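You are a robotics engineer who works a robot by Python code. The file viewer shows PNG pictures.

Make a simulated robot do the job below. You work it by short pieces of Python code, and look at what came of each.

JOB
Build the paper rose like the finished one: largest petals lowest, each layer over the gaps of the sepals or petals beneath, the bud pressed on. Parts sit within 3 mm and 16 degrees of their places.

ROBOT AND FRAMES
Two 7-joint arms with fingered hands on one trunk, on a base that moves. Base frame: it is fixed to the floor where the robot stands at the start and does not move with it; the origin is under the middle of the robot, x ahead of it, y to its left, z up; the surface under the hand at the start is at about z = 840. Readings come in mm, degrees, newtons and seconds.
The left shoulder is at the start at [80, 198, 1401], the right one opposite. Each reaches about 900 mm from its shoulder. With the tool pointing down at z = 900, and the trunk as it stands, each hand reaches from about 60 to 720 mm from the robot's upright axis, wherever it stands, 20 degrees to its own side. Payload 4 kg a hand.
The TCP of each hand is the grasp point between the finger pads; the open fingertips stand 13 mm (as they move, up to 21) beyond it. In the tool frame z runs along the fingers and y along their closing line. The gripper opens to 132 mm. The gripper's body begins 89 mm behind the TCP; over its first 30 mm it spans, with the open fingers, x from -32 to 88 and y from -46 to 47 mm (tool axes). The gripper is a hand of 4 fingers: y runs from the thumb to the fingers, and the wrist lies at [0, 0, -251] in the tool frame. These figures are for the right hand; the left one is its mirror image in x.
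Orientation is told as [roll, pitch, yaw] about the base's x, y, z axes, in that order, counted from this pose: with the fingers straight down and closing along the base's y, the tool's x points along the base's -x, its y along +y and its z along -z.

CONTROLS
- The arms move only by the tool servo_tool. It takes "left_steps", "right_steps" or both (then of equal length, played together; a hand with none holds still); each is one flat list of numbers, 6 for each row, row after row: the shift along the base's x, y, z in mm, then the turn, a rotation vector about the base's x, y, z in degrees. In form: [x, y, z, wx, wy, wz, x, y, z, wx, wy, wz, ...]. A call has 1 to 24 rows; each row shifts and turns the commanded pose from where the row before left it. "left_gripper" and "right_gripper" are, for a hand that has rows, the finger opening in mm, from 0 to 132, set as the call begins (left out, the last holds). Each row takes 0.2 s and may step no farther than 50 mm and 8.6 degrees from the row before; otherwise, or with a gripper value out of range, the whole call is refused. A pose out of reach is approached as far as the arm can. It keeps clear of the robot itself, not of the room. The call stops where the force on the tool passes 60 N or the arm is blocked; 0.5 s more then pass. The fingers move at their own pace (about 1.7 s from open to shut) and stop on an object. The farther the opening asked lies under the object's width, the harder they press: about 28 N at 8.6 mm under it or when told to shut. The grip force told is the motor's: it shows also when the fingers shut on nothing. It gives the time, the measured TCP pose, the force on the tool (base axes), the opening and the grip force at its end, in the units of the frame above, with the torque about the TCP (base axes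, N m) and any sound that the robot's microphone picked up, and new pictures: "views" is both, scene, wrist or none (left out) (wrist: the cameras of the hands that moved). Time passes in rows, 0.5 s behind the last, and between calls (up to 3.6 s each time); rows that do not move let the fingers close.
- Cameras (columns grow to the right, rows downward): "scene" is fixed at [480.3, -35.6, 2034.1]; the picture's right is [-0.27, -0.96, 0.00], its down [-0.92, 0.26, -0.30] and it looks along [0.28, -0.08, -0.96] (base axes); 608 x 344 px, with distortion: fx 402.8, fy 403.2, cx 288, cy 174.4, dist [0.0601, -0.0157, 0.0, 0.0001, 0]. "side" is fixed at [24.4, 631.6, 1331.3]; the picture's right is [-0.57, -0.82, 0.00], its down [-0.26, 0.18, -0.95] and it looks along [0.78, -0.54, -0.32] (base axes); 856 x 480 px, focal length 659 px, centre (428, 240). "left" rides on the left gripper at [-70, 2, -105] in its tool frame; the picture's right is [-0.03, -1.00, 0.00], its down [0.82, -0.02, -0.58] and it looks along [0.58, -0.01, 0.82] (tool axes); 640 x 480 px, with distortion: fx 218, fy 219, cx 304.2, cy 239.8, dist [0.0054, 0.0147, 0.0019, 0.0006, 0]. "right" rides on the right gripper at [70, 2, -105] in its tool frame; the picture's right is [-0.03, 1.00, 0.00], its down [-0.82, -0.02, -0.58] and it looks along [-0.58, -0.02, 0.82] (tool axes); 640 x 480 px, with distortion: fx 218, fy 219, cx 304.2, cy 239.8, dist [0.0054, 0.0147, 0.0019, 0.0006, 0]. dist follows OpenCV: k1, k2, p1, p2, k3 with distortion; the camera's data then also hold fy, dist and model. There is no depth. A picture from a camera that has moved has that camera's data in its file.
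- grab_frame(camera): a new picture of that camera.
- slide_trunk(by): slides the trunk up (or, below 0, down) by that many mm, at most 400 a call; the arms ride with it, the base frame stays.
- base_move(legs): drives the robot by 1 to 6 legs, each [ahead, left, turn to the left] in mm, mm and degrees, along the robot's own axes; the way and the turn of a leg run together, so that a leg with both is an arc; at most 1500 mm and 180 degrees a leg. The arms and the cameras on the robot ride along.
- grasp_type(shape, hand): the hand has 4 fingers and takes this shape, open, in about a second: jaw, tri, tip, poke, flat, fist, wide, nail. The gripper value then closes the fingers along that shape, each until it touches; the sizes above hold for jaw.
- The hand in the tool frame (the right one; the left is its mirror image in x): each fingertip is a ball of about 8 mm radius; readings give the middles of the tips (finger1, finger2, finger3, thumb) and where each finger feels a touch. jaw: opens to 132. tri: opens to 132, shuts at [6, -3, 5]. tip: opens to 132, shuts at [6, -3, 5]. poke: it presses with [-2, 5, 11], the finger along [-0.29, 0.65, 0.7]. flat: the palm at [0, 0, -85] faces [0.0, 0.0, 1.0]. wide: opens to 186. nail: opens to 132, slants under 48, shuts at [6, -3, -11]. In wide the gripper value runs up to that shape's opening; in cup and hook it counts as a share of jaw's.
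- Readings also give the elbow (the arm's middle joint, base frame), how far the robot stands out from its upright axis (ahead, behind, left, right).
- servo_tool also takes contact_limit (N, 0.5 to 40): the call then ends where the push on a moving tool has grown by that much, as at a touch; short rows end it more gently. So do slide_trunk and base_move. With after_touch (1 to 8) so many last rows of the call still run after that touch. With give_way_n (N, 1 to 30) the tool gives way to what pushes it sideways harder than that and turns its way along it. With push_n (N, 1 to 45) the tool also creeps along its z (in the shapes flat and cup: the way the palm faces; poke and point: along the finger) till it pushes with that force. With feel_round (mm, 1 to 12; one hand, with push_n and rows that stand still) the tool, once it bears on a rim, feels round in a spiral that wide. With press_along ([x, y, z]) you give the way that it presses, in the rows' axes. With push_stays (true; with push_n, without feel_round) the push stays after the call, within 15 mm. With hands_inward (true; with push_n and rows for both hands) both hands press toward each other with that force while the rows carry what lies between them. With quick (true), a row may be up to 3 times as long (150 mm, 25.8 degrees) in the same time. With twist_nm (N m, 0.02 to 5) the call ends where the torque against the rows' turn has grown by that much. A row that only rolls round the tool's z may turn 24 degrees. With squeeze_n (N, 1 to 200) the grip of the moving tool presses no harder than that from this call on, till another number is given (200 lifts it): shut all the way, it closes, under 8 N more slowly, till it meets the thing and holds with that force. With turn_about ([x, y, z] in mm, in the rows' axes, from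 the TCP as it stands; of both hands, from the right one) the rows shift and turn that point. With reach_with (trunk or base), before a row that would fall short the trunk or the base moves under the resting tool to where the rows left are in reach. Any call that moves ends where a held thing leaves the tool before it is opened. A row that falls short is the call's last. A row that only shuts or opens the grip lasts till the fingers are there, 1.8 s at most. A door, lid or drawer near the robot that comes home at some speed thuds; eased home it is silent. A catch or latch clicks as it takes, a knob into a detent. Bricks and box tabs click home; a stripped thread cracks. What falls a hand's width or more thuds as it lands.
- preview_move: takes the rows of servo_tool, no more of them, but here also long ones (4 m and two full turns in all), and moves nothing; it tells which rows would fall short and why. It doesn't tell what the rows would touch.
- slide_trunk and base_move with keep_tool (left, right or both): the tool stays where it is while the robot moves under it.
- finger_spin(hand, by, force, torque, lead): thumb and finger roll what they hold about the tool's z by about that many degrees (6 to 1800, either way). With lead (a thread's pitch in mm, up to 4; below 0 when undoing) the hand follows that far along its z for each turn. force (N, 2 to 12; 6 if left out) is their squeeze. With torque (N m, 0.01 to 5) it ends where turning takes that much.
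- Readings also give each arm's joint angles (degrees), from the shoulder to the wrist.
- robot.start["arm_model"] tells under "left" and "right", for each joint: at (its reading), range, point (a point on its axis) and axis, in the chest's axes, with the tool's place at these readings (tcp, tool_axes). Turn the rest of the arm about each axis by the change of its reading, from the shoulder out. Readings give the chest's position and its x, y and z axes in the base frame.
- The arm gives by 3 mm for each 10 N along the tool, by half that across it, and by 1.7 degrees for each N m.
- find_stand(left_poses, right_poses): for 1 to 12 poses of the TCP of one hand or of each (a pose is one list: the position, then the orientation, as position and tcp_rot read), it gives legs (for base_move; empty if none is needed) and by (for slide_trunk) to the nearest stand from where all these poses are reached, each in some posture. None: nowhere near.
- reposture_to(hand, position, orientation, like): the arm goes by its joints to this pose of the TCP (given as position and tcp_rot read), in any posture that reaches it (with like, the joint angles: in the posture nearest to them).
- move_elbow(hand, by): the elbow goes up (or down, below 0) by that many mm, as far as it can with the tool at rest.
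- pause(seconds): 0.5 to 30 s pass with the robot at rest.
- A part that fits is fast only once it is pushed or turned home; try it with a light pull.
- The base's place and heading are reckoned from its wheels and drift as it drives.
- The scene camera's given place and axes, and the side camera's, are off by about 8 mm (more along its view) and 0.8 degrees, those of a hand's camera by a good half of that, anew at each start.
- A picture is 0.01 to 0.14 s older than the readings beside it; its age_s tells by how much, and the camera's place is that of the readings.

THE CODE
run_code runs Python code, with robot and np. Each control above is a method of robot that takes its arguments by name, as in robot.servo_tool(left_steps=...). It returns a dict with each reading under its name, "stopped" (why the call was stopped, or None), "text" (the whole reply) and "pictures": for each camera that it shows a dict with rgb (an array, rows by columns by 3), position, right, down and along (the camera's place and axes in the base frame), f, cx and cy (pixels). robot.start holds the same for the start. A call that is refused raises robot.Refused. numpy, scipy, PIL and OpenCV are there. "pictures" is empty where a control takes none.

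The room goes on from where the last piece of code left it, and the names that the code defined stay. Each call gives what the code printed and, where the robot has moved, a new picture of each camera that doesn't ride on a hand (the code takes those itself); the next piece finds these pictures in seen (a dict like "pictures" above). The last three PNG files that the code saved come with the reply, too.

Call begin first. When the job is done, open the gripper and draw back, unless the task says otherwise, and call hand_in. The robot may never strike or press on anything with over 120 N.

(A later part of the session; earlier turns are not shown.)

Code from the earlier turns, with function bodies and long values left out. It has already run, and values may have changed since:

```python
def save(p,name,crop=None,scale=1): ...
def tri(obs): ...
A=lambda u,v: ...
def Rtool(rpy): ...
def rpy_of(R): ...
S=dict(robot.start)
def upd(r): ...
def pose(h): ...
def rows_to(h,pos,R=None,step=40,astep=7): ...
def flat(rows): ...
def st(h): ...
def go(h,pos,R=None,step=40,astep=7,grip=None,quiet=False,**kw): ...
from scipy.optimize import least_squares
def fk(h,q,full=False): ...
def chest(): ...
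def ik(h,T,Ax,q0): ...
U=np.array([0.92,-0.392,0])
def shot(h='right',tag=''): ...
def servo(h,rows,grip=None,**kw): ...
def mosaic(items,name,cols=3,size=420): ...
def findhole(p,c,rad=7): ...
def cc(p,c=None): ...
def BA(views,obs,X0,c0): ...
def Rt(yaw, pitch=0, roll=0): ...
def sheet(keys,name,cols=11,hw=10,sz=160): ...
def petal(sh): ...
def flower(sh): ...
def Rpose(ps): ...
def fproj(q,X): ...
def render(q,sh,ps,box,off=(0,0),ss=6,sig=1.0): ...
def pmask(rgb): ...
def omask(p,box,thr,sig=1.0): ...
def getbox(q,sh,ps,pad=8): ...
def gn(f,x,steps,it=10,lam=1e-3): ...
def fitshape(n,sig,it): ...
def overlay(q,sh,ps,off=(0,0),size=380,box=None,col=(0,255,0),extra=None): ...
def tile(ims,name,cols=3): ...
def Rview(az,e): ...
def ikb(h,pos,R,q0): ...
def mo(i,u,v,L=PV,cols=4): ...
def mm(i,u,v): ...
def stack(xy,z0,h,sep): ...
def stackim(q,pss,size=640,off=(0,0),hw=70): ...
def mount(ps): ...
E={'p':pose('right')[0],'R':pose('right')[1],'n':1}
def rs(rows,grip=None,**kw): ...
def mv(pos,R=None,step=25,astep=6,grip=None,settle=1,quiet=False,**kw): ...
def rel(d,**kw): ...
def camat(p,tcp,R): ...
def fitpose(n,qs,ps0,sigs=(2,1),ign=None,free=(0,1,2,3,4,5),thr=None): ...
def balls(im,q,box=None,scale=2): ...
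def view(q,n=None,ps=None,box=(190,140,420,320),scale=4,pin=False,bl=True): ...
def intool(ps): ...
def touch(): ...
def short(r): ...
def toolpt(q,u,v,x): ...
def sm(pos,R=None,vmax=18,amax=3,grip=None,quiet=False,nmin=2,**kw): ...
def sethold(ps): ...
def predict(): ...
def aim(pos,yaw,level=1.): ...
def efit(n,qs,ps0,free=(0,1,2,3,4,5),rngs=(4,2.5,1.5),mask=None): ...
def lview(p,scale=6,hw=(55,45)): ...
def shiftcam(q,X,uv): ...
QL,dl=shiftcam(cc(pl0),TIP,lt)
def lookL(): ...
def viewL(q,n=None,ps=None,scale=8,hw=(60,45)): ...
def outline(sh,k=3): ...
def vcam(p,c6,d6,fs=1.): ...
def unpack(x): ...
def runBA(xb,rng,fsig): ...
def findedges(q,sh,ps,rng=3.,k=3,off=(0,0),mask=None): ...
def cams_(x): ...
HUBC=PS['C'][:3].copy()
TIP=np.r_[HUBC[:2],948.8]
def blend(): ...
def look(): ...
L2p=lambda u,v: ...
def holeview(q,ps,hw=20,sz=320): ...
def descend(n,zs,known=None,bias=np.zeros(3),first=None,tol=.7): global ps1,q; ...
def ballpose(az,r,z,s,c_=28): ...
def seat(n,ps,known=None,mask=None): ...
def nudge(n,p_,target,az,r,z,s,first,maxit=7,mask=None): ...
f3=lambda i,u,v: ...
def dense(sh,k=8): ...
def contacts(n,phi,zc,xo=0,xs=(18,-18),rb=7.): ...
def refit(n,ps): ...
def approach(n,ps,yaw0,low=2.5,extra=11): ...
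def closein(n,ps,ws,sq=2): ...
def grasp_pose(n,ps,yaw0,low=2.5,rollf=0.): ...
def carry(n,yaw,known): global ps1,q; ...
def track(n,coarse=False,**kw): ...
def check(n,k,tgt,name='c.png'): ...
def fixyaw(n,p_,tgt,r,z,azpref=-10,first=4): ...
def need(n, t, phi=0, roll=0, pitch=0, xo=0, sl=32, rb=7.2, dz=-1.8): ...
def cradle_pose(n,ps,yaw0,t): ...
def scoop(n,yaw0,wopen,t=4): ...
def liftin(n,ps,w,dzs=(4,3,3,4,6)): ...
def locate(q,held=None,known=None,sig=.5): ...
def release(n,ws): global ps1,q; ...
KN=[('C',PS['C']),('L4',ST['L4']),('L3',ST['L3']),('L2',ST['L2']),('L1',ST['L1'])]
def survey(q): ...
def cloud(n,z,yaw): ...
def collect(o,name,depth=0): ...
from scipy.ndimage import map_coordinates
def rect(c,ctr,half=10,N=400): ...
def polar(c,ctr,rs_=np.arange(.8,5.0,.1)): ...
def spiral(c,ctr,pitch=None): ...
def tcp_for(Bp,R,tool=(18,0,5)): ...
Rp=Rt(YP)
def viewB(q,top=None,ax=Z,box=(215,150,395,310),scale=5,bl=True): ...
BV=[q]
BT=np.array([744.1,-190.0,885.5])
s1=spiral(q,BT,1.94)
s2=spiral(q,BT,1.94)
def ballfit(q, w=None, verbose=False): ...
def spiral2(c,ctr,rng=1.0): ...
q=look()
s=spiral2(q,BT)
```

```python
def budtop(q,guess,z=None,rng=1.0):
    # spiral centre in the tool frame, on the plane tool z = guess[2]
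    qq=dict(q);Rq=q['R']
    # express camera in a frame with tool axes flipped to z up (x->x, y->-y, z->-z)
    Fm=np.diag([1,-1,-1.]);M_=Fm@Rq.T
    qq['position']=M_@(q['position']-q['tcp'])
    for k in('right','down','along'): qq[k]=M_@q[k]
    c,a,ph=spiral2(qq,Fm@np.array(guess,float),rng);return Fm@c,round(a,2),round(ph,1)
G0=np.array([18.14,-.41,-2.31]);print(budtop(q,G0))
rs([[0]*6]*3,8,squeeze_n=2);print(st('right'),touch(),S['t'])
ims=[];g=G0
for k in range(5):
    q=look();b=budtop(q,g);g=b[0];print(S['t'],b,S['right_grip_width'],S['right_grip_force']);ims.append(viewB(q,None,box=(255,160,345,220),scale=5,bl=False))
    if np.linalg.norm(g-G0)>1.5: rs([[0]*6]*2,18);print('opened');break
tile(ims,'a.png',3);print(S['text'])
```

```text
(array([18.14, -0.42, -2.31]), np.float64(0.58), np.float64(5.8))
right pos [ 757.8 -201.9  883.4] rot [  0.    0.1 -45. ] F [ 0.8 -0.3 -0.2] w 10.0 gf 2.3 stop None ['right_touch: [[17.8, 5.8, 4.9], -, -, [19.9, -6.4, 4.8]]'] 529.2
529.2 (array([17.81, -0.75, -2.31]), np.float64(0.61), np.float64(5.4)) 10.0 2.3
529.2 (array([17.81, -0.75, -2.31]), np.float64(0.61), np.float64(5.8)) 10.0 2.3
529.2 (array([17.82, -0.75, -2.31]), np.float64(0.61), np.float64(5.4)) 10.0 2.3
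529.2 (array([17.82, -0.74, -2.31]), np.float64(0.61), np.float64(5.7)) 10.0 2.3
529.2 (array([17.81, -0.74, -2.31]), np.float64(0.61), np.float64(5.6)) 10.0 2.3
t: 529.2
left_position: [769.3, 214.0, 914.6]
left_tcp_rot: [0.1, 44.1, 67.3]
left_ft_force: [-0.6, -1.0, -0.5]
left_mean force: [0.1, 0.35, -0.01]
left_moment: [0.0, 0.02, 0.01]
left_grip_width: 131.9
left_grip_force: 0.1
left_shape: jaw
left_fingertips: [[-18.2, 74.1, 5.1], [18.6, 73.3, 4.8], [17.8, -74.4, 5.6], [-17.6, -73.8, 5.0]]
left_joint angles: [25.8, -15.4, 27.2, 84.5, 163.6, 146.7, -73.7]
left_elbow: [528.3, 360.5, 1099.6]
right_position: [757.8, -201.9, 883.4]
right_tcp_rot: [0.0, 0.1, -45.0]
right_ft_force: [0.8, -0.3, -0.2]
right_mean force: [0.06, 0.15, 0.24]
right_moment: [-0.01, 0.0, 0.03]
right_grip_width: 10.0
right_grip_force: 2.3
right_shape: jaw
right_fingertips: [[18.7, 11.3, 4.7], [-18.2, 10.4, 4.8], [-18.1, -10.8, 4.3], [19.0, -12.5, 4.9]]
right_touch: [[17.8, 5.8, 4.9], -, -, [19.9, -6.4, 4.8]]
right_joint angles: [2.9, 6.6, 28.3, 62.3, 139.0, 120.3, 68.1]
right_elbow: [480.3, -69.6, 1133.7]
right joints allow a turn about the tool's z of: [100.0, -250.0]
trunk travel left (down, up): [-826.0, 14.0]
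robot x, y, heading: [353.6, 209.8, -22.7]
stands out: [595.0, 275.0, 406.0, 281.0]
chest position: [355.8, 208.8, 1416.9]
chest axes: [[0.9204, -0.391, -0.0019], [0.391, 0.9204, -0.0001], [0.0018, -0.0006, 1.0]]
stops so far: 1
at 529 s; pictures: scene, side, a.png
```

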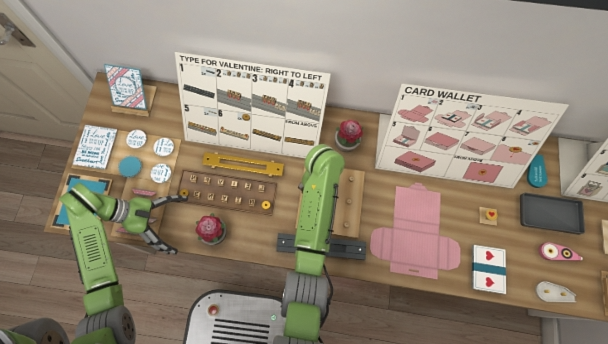

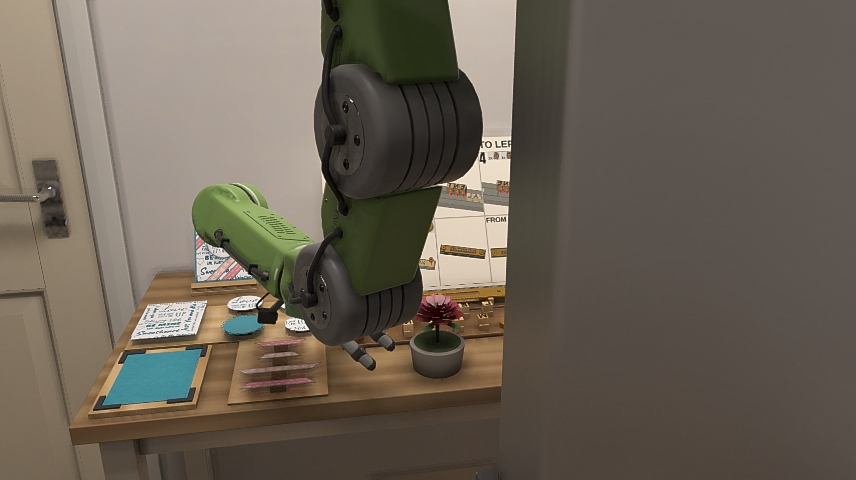

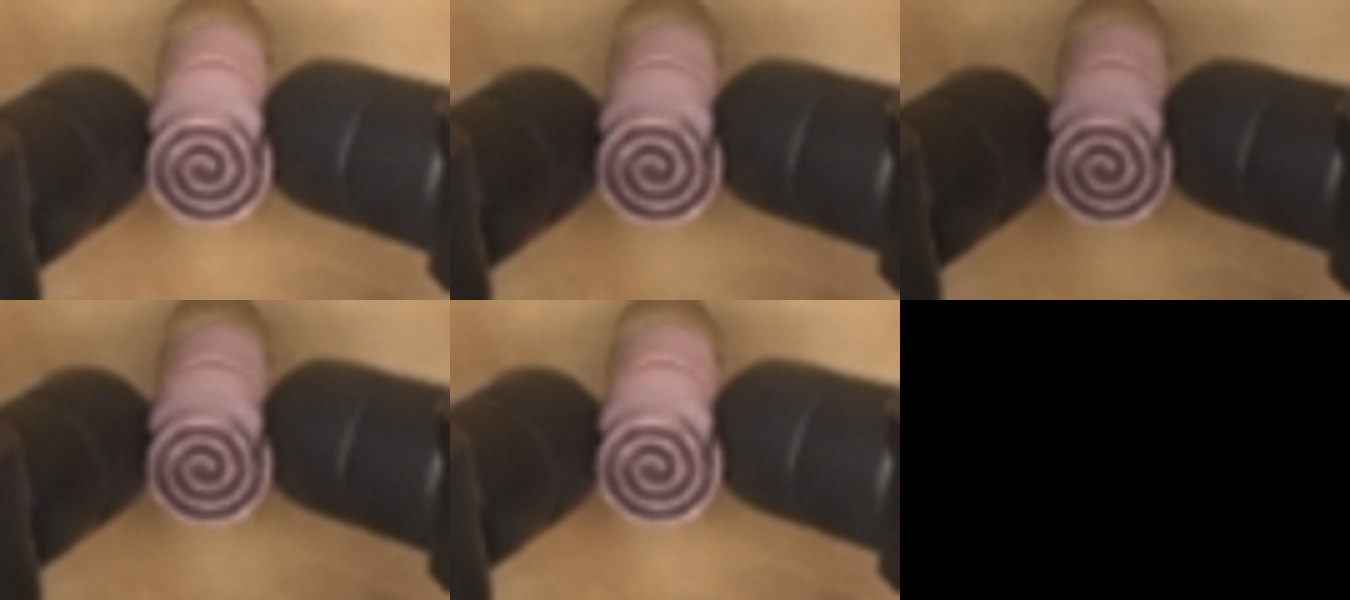

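```python
ims=[];G1=g.copy()
def watch(tag=''):
    global g
    q=look();b=budtop(q,g);g=b[0];print(tag,S['t'],b[0],b[1:],S['right_grip_width'],S['right_grip_force'],np.array(S['right_ft_force']),touch());ims.append(viewB(q,None,box=(255,160,345,220),scale=5,bl=False));return q
rs([[0,0,1.25,0,0,0]]*2+[[0]*6]);q=watch('lift')
for k in range(4):
    if np.linalg.norm(g-G1)>1.2: rs([[0,0,-1.25,0,0,0]]*2);rs([[0]*6]*2,18);print('put back');break
    rs([[0]*6]*8);q=watch('hold')
tile(ims,'a.png',3)
```

```text
lift 529.9 [17.88 -0.67 -2.31] (np.float64(0.6), np.float64(6.5)) 10.0 2.4 [-0.3  0.  -0.2] ['right_touch: [[18.1, 6.2, 4.7], -, -, [19.8, -5.9, 5.6]]']
hold 531.6 [17.83 -0.66 -2.31] (np.float64(0.61), np.float64(7.4)) 10.0 1.9 [-0.2  0.3  0.3] ['right_touch: [[18.2, 6.4, 4.7], -, -, [18.7, -5.7, 4.8]]']
hold 533.3 [17.84 -0.67 -2.31] (np.float64(0.61), np.float64(7.7)) 10.0 2.1 [-1.  -0.8  0.2] ['right_touch: [[18.1, 6.3, 5.0], -, -, [19.1, -6.0, 5.5]]']
hold 535.0 [17.84 -0.66 -2.31] (np.float64(0.61), np.float64(7.3)) 10.0 2.1 [ 0.2  0.8 -0.2] ['right_touch: [[18.4, 6.3, 4.4], -, -, [19.0, -6.3, 5.2]]']
hold 536.7 [17.84 -0.66 -2.31] (np.float64(0.61), np.float64(7.5)) 10.0 1.9 [-0.1  0.7  0.2] ['right_touch: [[17.7, 5.5, 4.9], -, -, [18.4, -6.0, 5.1]]']
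at 537 s; pictures: scene, side, a.png
```

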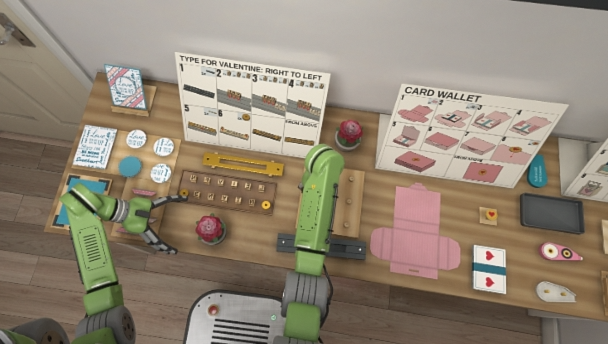

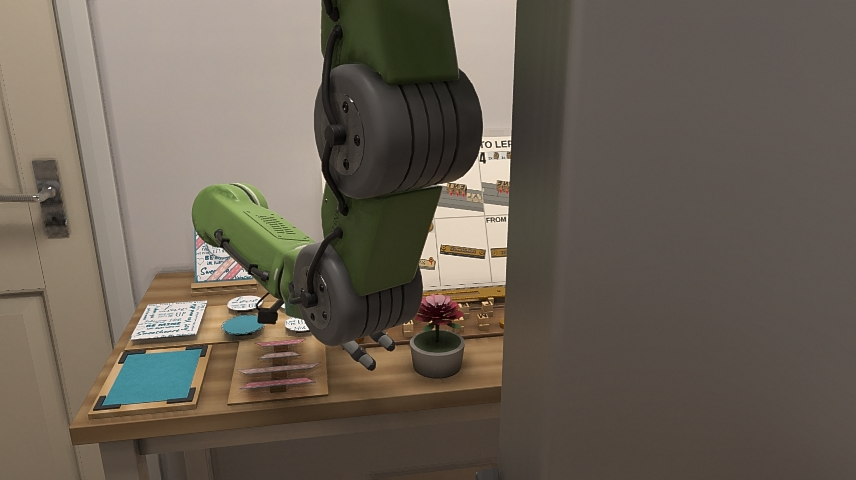

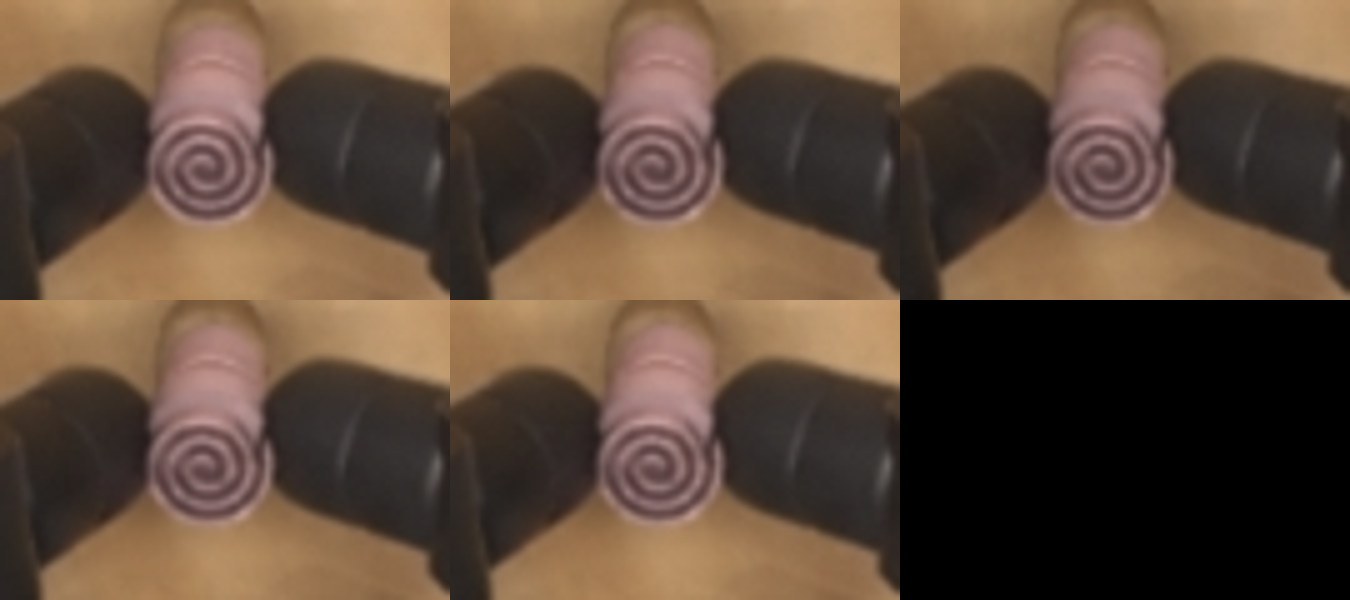

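```python
ims=[]
rs([[0]*6]*4,4,squeeze_n=6);q=watch('6N')
for k in range(3):
    if np.linalg.norm(g-G1)>1.0: rs([[0,0,-1.25,0,0,0]]*2,squeeze_n=2);rs([[0]*6]*2,18);print('put back');break
    rs([[0]*6]*8);q=watch('hold')
tile(ims,'a.png',3);print(S['right_fingertips'])
```

```text
6N 537.7 [17.79 -0.   -2.31] (np.float64(0.6), np.float64(4.9)) 7.7 5.8 [ 0.2 -0.8  1.4] ['right_touch: [[17.3, 6.4, 5.3], -, -, [19.3, -6.2, 5.6]]']
hold 539.4 [17.79 -0.   -2.31] (np.float64(0.61), np.float64(4.5)) 7.7 5.9 [ 0.3  0.1 -0.5] ['right_touch: [[17.4, 5.7, 4.8], -, -, [19.3, -6.2, 5.1]]']
hold 541.1 [17.8   0.   -2.31] (np.float64(0.61), np.float64(4.1)) 7.7 5.7 [ 0.4 -0.1  0.3] ['right_touch: [[17.8, 6.4, 5.2], -, -, [18.6, -6.2, 5.0]]']
hold 542.8 [17.8  -0.   -2.31] (np.float64(0.62), np.float64(4.7)) 7.7 5.3 [-0.3 -0.3 -0.9] ['right_touch: [[18.1, 5.5, 4.9], -, -, [18.5, -6.0, 4.9]]']
[[18.7, 11.3, 4.7], [-17.5, 6.1, 3.4], [-18.2, -6.9, 3.3], [19.3, -11.8, 4.3]]
at 543 s; pictures: scene, side, a.png
```

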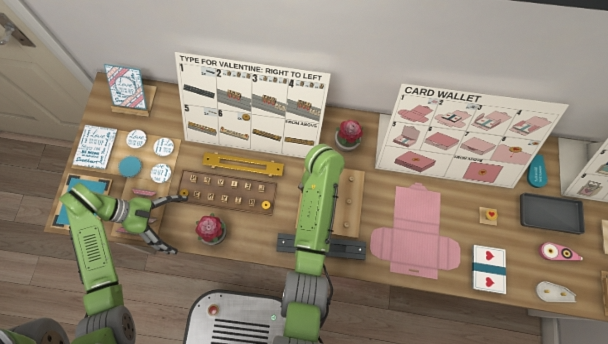

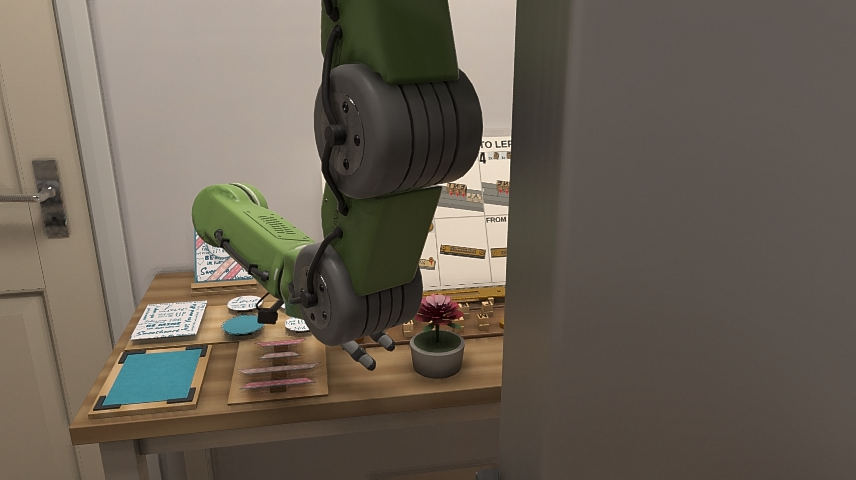

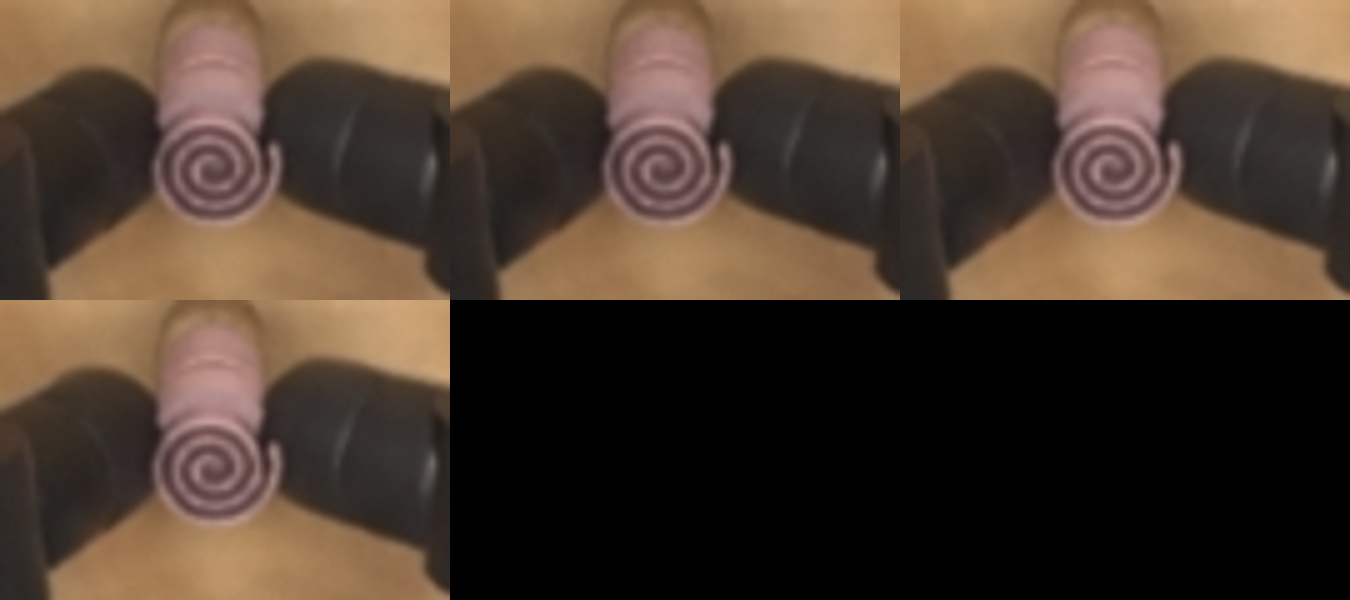

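```python
ims=[];G2=g.copy()
sm(E['p']+[0,0,12],Rp,vmax=3);q=watch('up');rs([[0]*6]*5);q=watch('hold')
if np.linalg.norm(g-G2)<.6:
    sm(E['p']+[0,0,100],Rp,vmax=20);q=watch('high')
    Rb=Rt(-19)
    if np.linalg.norm(g-G2)<.8:
        sm(tcp_for([730.3,121.9,968],Rb,(17.8,0,26.3)),Rb,vmax=25);q=watch('rose')
tile(ims,'a.png',2);save(q,'r.png',crop=(200,100,420,300),scale=4)
ql=lookL();viewL(ql,hw=(60,55)).save('l.png')
```

```text
est [ 757.59 -202.14  897.24] [  0.    0.1 -45. ] | right pos [ 757.6 -202.1  897. ] rot [  0.    0.1 -45. ] F [0.7 0.1 0.7] w 7.7 gf 5.9 stop None
up 544.5 [17.79  0.   -2.31] (np.float64(0.61), np.float64(4.5)) 7.7 5.9 [0.7 0.1 0.7] ['right_touch: [[18.8, 6.2, 4.7], -, -, [20.0, -5.9, 5.9]]']
hold 545.6 [17.79  0.   -2.31] (np.float64(0.61), np.float64(5.0)) 7.7 5.6 [-0.1  0.3  0.4] ['right_touch: [[17.7, 6.4, 4.9], -, -, [19.2, -5.9, 5.6]]']
est [ 757.35 -201.3   997.28] [  0.1   0.  -45. ] | right pos [ 757.1 -201.1  997.4] rot [  0.1   0.  -45. ] F [ 0.6 -0.1 -0.4] w 7.7 gf 5.9 stop None
high 547.5 [17.8   0.01 -2.31] (np.float64(0.62), np.float64(3.6)) 7.7 5.9 [ 0.6 -0.1 -0.4] ['right_touch: [[17.6, 5.5, 4.8], -, -, [19.0, -6.0, 4.8]]']
est [747.03 115.88 993.63] [ -0.1   0.1 -19.5] | right pos [746.9 115.6 992.8] rot [ -0.1   0.1 -19.5] F [-0.3 -0.1 -0.5] w 8.2 gf 5.8 stop None
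rose 552.2 [17.67 -0.37 -2.31] (np.float64(0.63), np.float64(2.3)) 8.2 5.8 [-0.3 -0.1 -0.5] ['right_touch: [[17.4, 6.0, 4.9], -, -, [19.4, -6.5, 5.3]]']
at 552 s; pictures: scene, side, a.png, r.png, l.png
```

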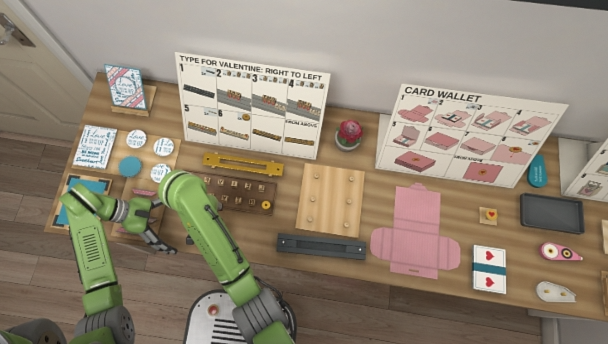

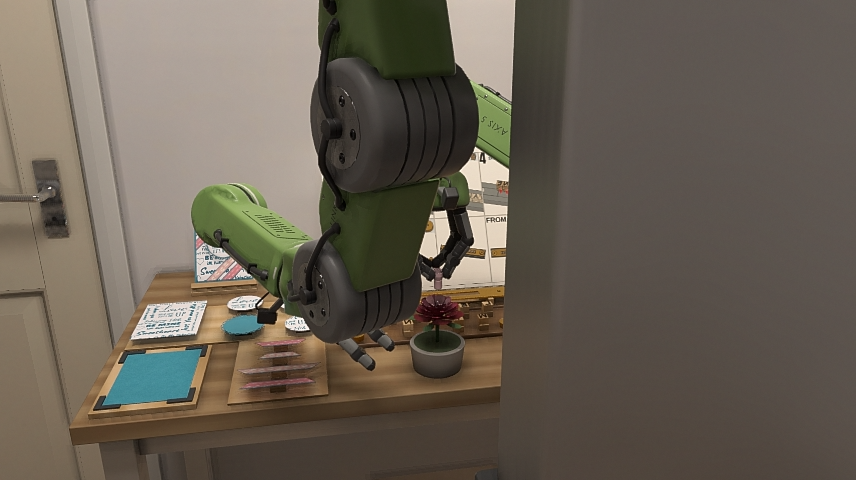

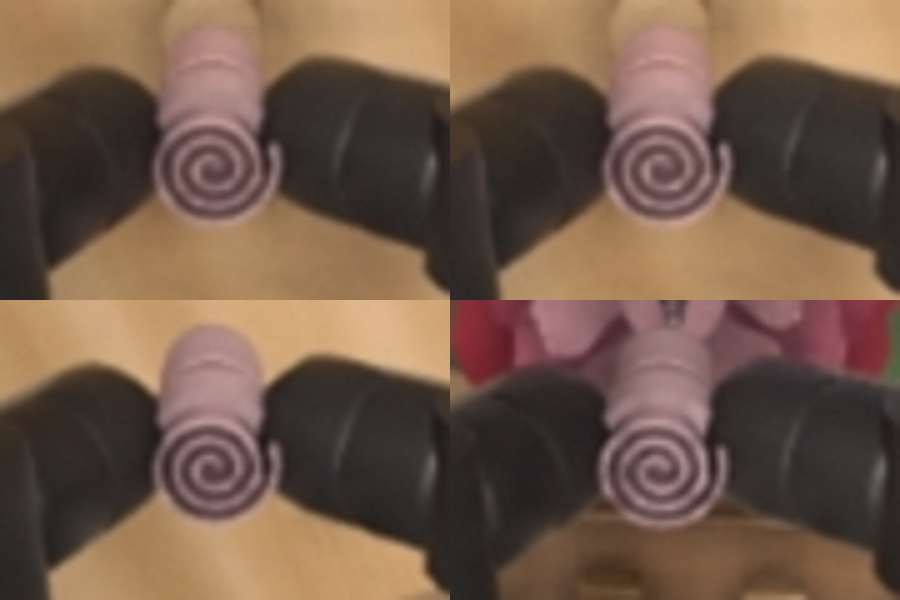

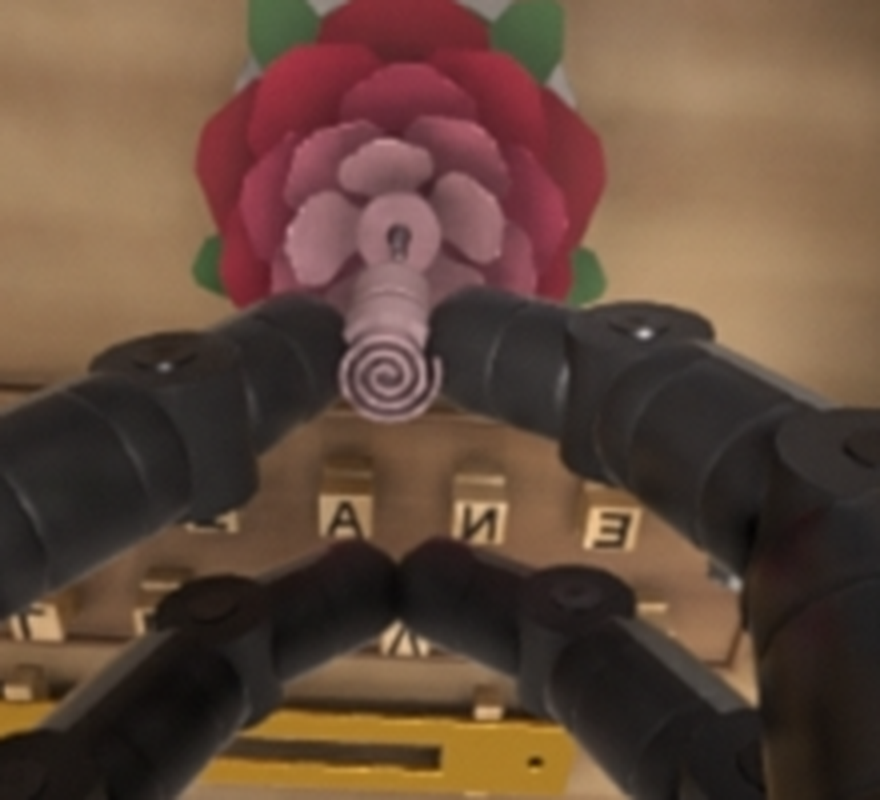

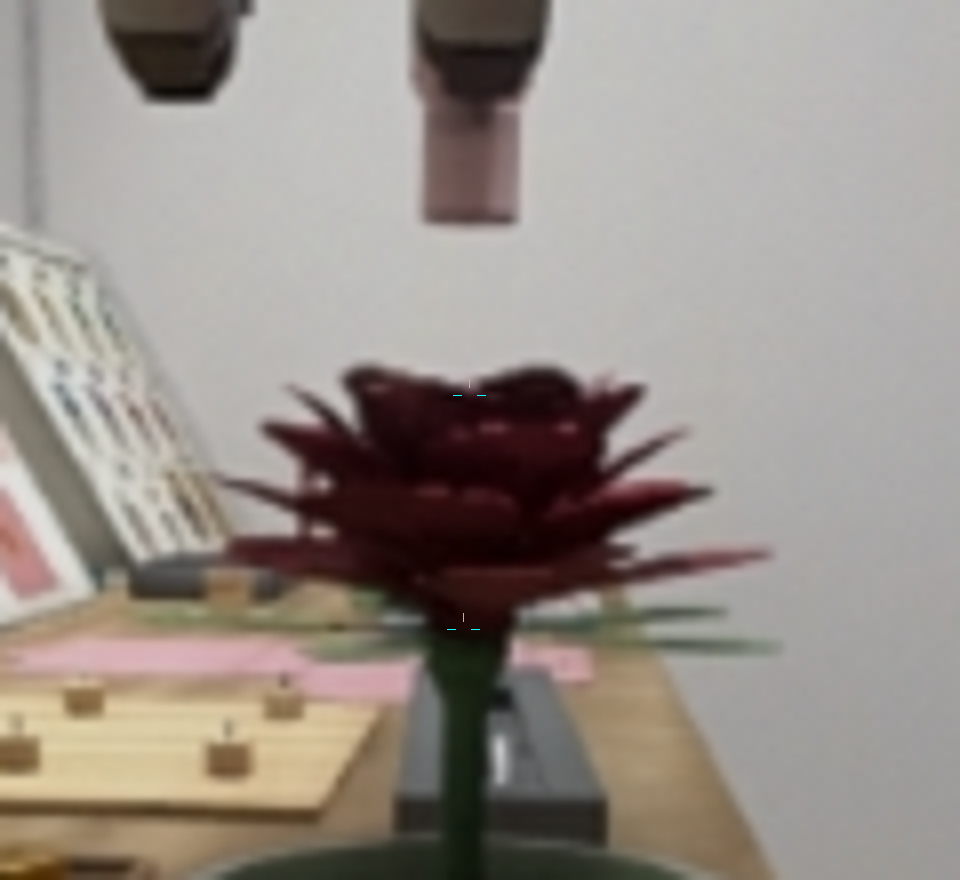

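```python
import cv2
def regL(ql):
    c_=fproj(QL,HUBC-[0,0,28]).astype(int)
    sl=(slice(c_[1]-25,c_[1]+22),slice(c_[0]-40,c_[0]+40))
    a=cv2.cvtColor(QL['rgb'],cv2.COLOR_RGB2GRAY).astype(np.float32);b=cv2.cvtColor(ql['rgb'],cv2.COLOR_RGB2GRAY).astype(np.float32)
    Y_,X_=np.mgrid[sl]
    def f(d):
        v=map_coordinates(b,[Y_+d[1],X_+d[0]],order=3);t=a[sl];return ((v-v.mean())/v.std()-(t-t.mean())/t.std()).ravel()
    return least_squares(f,[0.01,0.01],diff_step=None,x_scale=1,loss='soft_l1',f_scale=.2).x
ql=lookL();print('shift px',regL(ql))
tile([viewL(QL,hw=(45,60),scale=8),viewL(ql,hw=(45,60),scale=8)],'l.png',2)
q=look();print(locate(q,None,KN,1.5),[k[0] for k in KN])
view(q,None,None,box=(270,140,330,215),scale=12,pin=True,bl=False).save('r.png')
print(fproj(q,TIP),E['p'])
```

```text
shift px [-0.04 -0.11]
(array([ 0.28, -0.4 , -0.04]), 268) ['C', 'L4', 'L3', 'L2', 'L1']
[299.27 163.6 ] [747.3  115.65 993.49]
at 552 s; pictures: l.png, r.png
```

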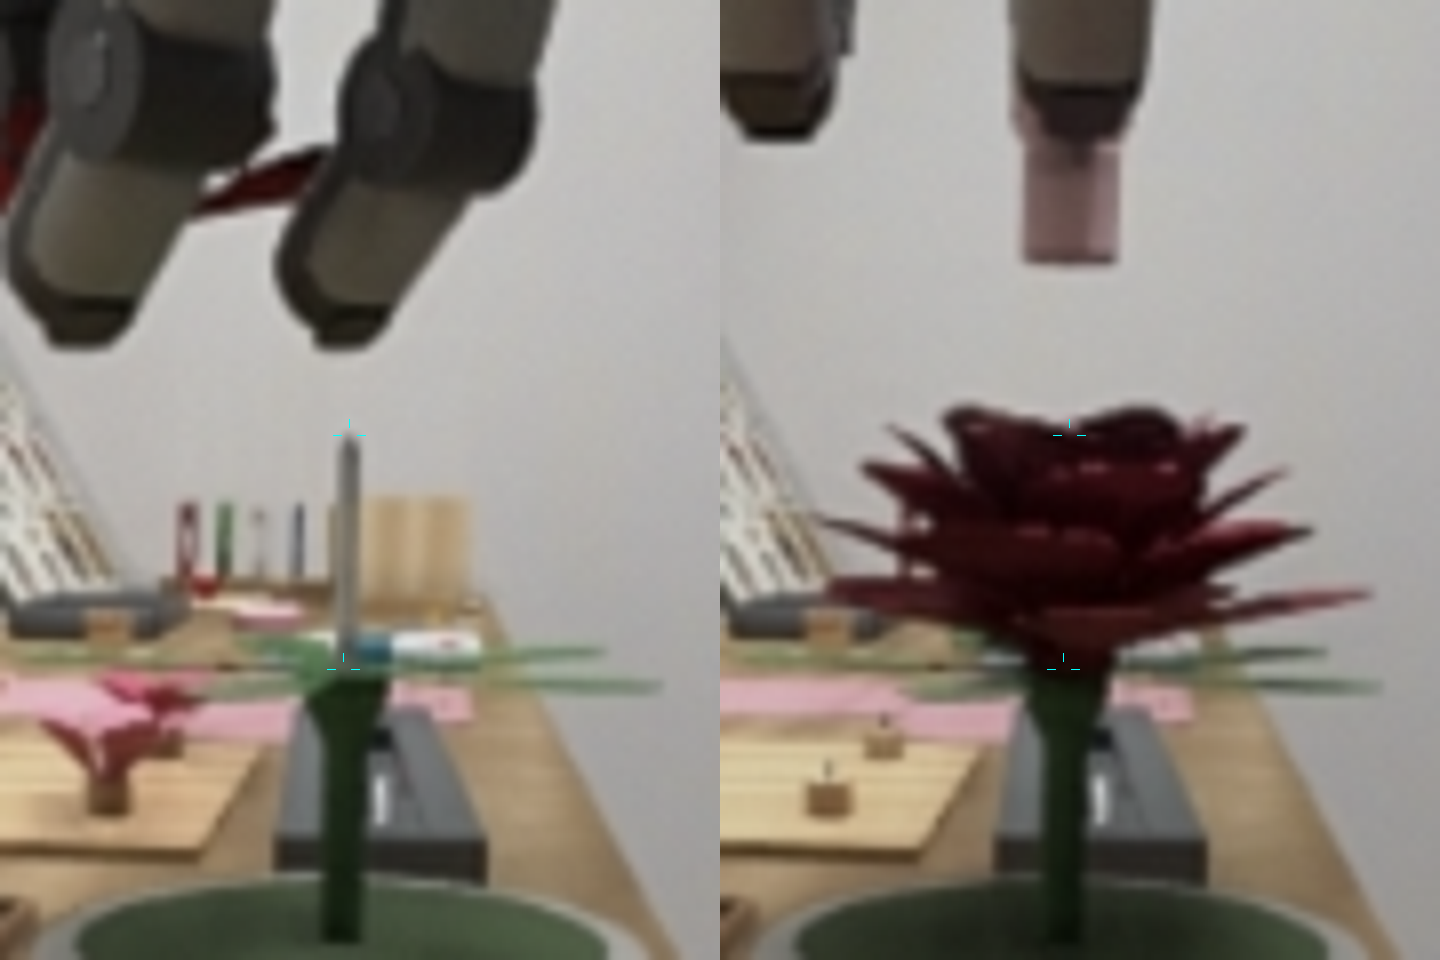

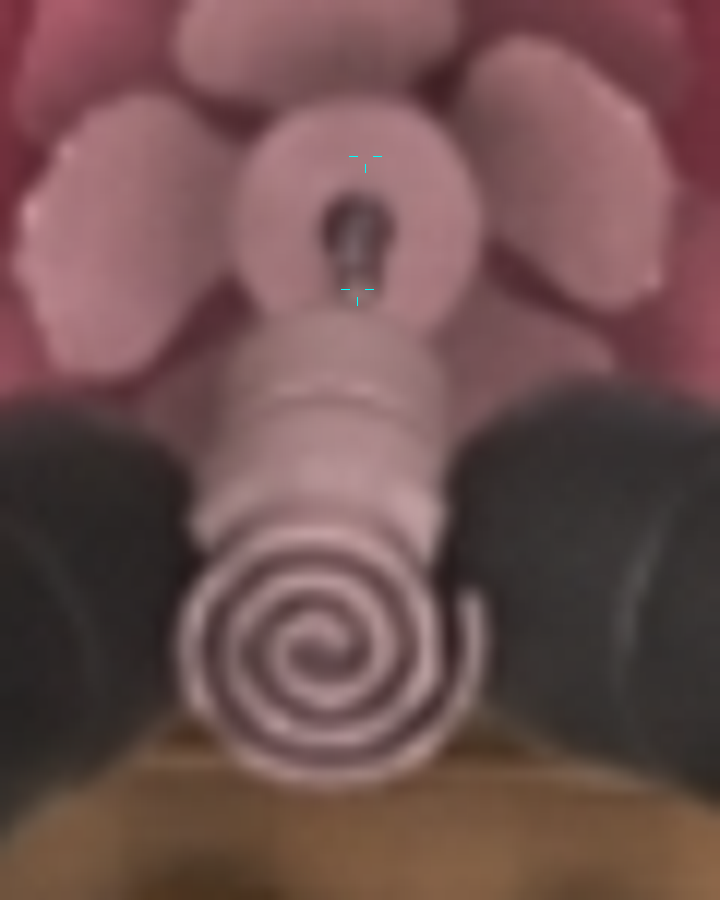

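```python
def budL(ql,zs):
    # horizontal offset (along U) of the bud's sleeve at heights zs, from the left view
    out=[];img=ql['rgb'].astype(float);sh=regL(ql)
    for z in zs:
        us=np.arange(-10,10.01,.05);uv=fproj(ql,np.array([TIP[0],TIP[1],z])+np.outer(us,U))+sh
        v=map_coordinates(img[...,1],[uv[:,1],uv[:,0]],order=3);d=np.gradient(v)
        a=us[np.argmin(d[:200])];b=us[200+np.argmax(d[200:])];out.append((z,(a+b)/2,b-a))
    return np.array(out)
def budLz(ql,z0,z1):
    zs=np.arange(z0,z1,.05);img=ql['rgb'].astype(float);sh=regL(ql);v=0
    for u in(-2,0,2):
        uv=fproj(ql,np.stack([TIP[0]+0*zs,TIP[1]+0*zs,zs],1)+u*U)+sh;v=v+map_coordinates(img[...,1],[uv[:,1],uv[:,0]],order=3)
    return zs[np.argmin(np.gradient(v))]
print(budL(ql,[971,974,977,980]),budLz(ql,960,975))
sm(E['p']-.4*U+.7*E['R'][:,1]+[0,0,-15],Rb,vmax=4);rs([[0]*6]*2)
ims=[];q=watch();ql=lookL();print(budL(ql,[956,959,962,965]),budLz(ql,952,962),regL(ql));print(locate(q,None,KN,1.5))
tile([viewL(ql,hw=(45,45),scale=8),view(q,None,None,box=(270,145,330,205),scale=12,pin=True,bl=False)],'l.png',2)
```

```text
[[971.     0.43  11.85]
 [974.     0.43  11.75]
 [977.     0.48  11.75]
 [980.     0.53  11.65]] 967.8999999999928
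est [747.63 115.9  978.76] [ -0.1   0.3 -18.7] | right pos [748.2 115.2 979.1] rot [ -0.1   0.3 -18.7] F [ 0.1 -0.5 -0.1] w 8.2 gf 5.8 stop None
 554.4 [17.66 -0.37 -2.31] (np.float64(0.62), np.float64(2.0)) 8.2 6.2 [ 0.5 -1.3 -0.2] ['right_touch: [[17.4, 5.8, 4.4], -, -, [19.0, -6.0, 5.6]]']
[[956.     0.05  11.7 ]
 [959.     0.08  11.75]
 [962.     0.13  11.75]
 [965.     0.15  11.7 ]] 953.3999999999987 [-0.03 -0.1 ]
(array([ 0.24, -0.19,  0.13]), 252)
at 554 s; pictures: scene, side, l.png
```

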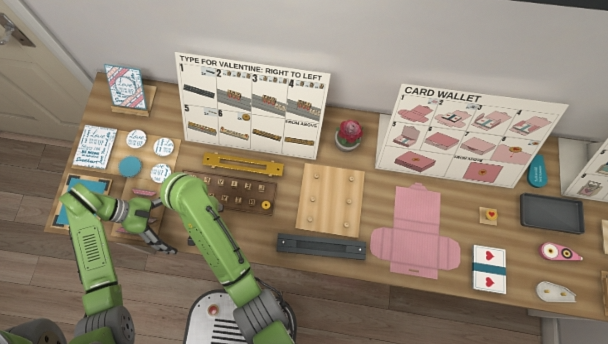

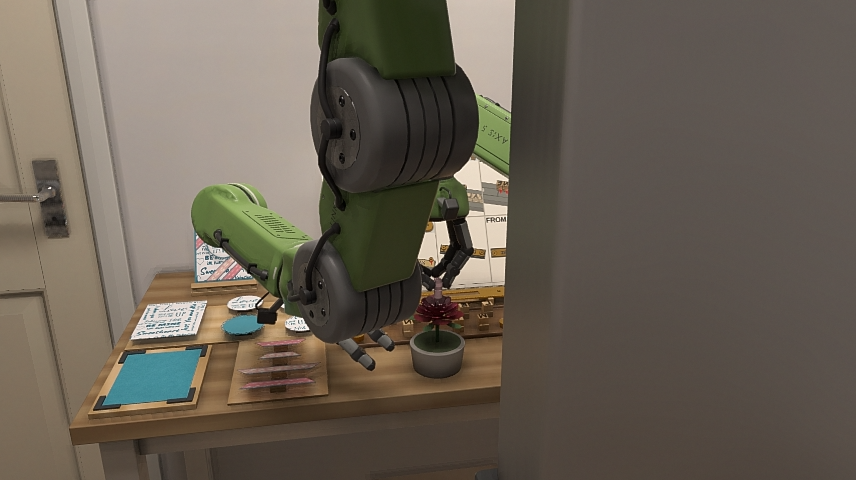

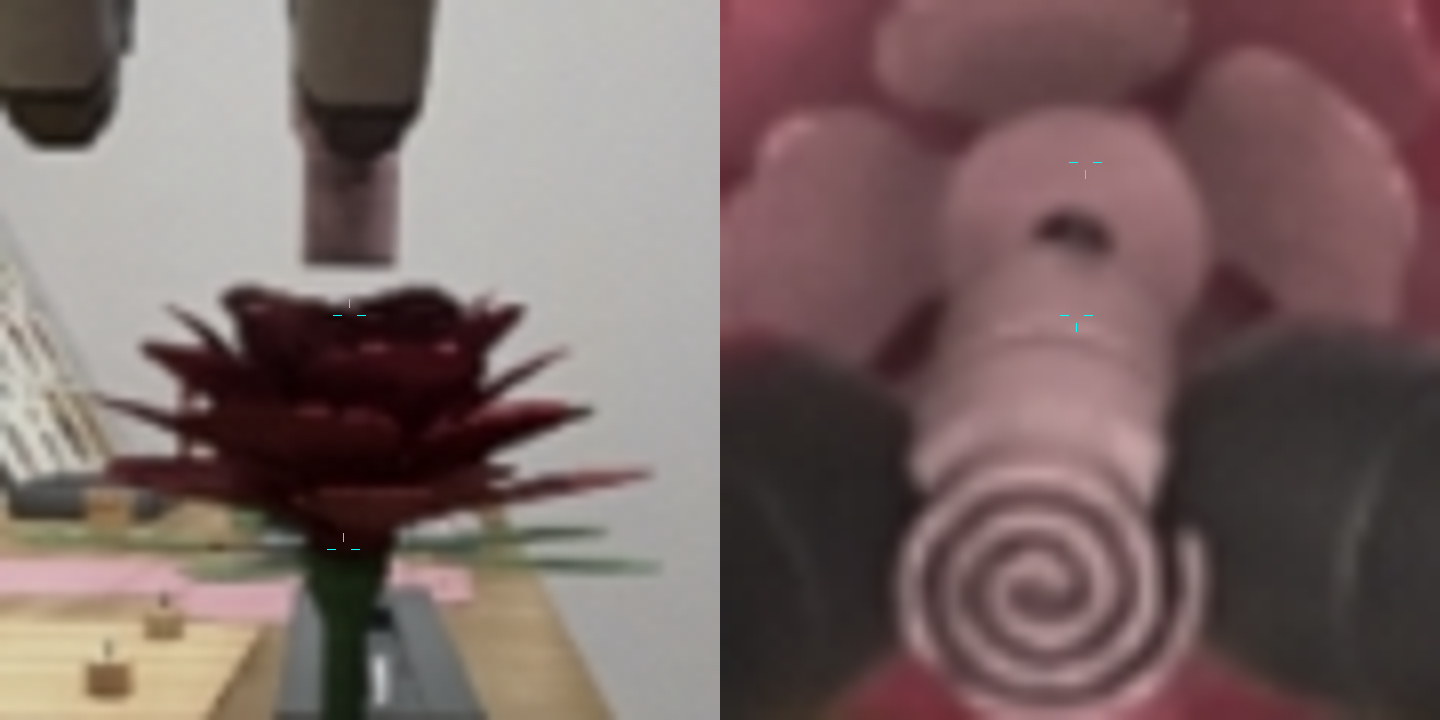

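```python
def sleeveY(q):
    # sleeve centre (tool y) at tool z 18..24, and rose axis in tool frame
    img=q['rgb'].astype(float);out=[]
    for tz in(17,20,23):
        ys=np.arange(-9,9.01,.05);uv=fproj(q,q['tcp']+np.stack([17.7+0*ys,ys,tz+0*ys],1)@q['R'].T)
        v=map_coordinates(img.mean(2),[uv[:,1],uv[:,0]],order=3);d=np.gradient(v);m=(abs(ys)>4.2)&(abs(ys)<7.4)
        a=ys[m&(ys<0)][np.argmax(abs(d[m&(ys<0)]))];b=ys[m&(ys>0)][np.argmax(abs(d[m&(ys>0)]))];out.append(((a+b)/2,b-a))
    return np.array(out)
def axis_tool(q):
    d,n=locate(q,None,KN,1.5);return q['R'].T@(TIP-d-q['tcp'])
print(sleeveY(q).ravel(),axis_tool(q))
def stepz(dz,dy=0,du=0,lim=1.5):
    n=max(1,int(np.ceil(abs(dz)/1.0)));d=(np.array([0,0,dz])+dy*E['R'][:,1]+du*U)/n
    r=rs([list(d)+[0,0,0]]*n+[[0]*6]*4)
    q=look();b=budtop(q,g);ql=lookL()
    print('z',round(E['p'][2],1),'F',np.array(S.get('right_mean force',S['right_ft_force'])),'top',b[0][:2],b[2],'axis',axis_tool(q),'pot',regL(ql),S.get('sound',''),r['stopped'])
    ims.extend([viewL(ql,hw=(30,30),scale=6),view(q,None,None,box=(270,145,330,205),scale=6,pin=True,bl=False)]);return q,ql,b
ims=[]
q,ql,b=stepz(-3,dy=.6);print(sleeveY(q).ravel(),budL(ql,[953,956,959])[:,1])
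tile(ims,'a.png',4);print([k for k in S])
```

```text
[-0.92 11.75 -0.67 12.05 -0.07 10.85] [18.25  0.78 31.44]
z 975.7 F [-0.13  0.11 -0.14] top [17.68 -0.36] 1.6 axis [18.11  0.02 28.08] pot [-0.04 -0.1 ]  None
[-0.92 11.75 -0.77 12.25 -0.55 12.1 ] [-0.1  -0.07  0.  ]
['stopped', 'text', 't', 'left_position', 'left_tcp_rot', 'left_ft_force', 'left_moment', 'left_grip_width', 'left_grip_force', 'left_shape', 'left_fingertips', 'left_joint angles', 'left_elbow', 'right_position', 'right_tcp_rot', 'right_ft_force', 'right_moment', 'right_grip_width', 'right_grip_force', 'right_shape', 'right_fingertips', 'right_joint angles', 'right_elbow', 'trunk travel left (down, up)', 'robot x, y, heading', 'stands out', 'chest position', 'chest axes', 'pictures', 'arm_model', 'right hand out of reach, approached as far as the arm can', "right joints allow a turn about the tool's z of", 'stops so far', 'stopped in row 6 (right hand)', 'left hand out of reach, approached as far as the arm can', "left joints allow a turn about the tool's z of", 'left_mean force', 'right_mean force', 'right_touch', 'stopped in row 5 (right hand)', 'stopped in row 4 (right hand)', 'stopped in row 3 (right hand)']
at 556 s; pictures: scene, side, a.png
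```

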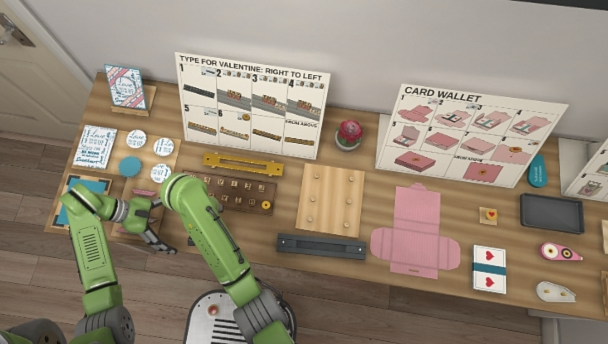

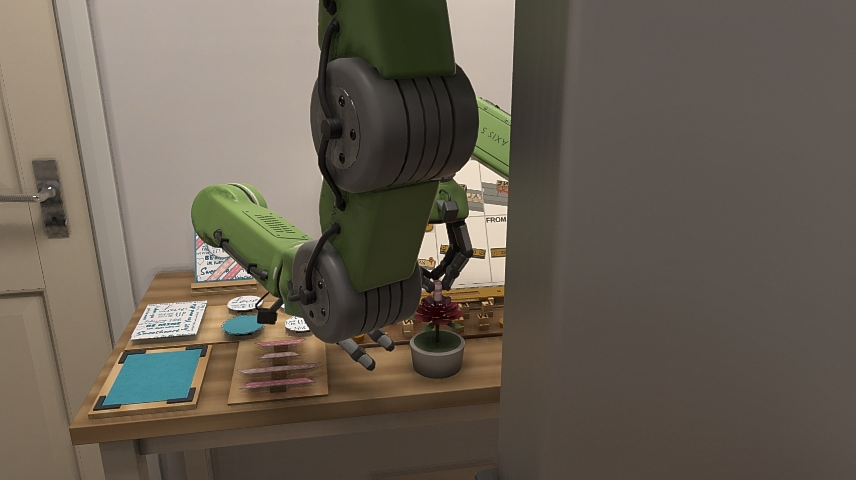

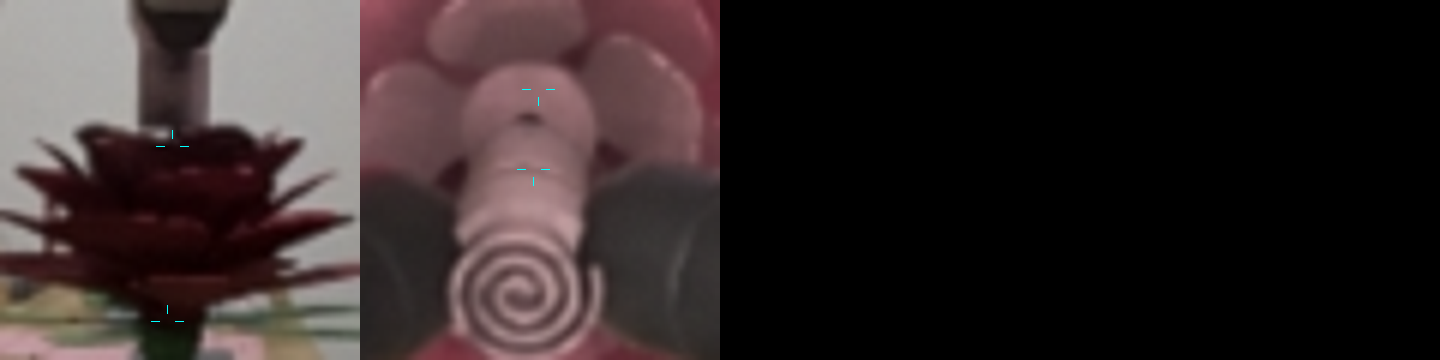

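```python
ims=[];g0=g.copy()
for k,(dz,dy) in enumerate([(-2,.45),(-1.5,0),(-1.5,0),(-1.5,0),(-1.5,0)]):
    q,ql,b=stepz(dz,dy)
    Fm=np.array(S['right_mean force'])
    if Fm[2]>1.0 or np.linalg.norm(Fm[:2])>.9 or np.linalg.norm(b[0]-g0)>.7 or np.abs(regL(ql)).max()>.5: print('halt');break
tile(ims,'a.png',4);print(touch())
```

```text
z 973.9 F [-0.14  0.14 -0.13] top [17.67 -0.36] 1.7 axis [18.21  0.24 26.48] pot [-0.03 -0.1 ]  None
z 973.0 F [0.05 0.   0.04] top [17.68 -0.36] 1.7 axis [18.35 -0.28 25.42] pot [-0.03 -0.1 ]  None
z 971.0 F [ 0.19 -0.25 -0.03] top [17.63 -0.31] 1.7 axis [18.52 -0.64 23.06] pot [-0.02 -0.12]  None
z 970.0 F [-0.07  0.2  -0.01] top [17.73  0.15] 5.8 axis [18.62 -0.46 22.67] pot [-0.02 -0.11]  None
z 968.3 F [ 0.23 -0.02  0.2 ] top [17.79  0.16] 3.6 axis [17.83 -0.09 20.66] pot [-0.02 -0.1 ]  None
['right_touch: [[18.5, 7.2, 4.8], -, -, [19.1, -5.8, 5.5]]']
at 562 s; pictures: scene, side, a.png
```

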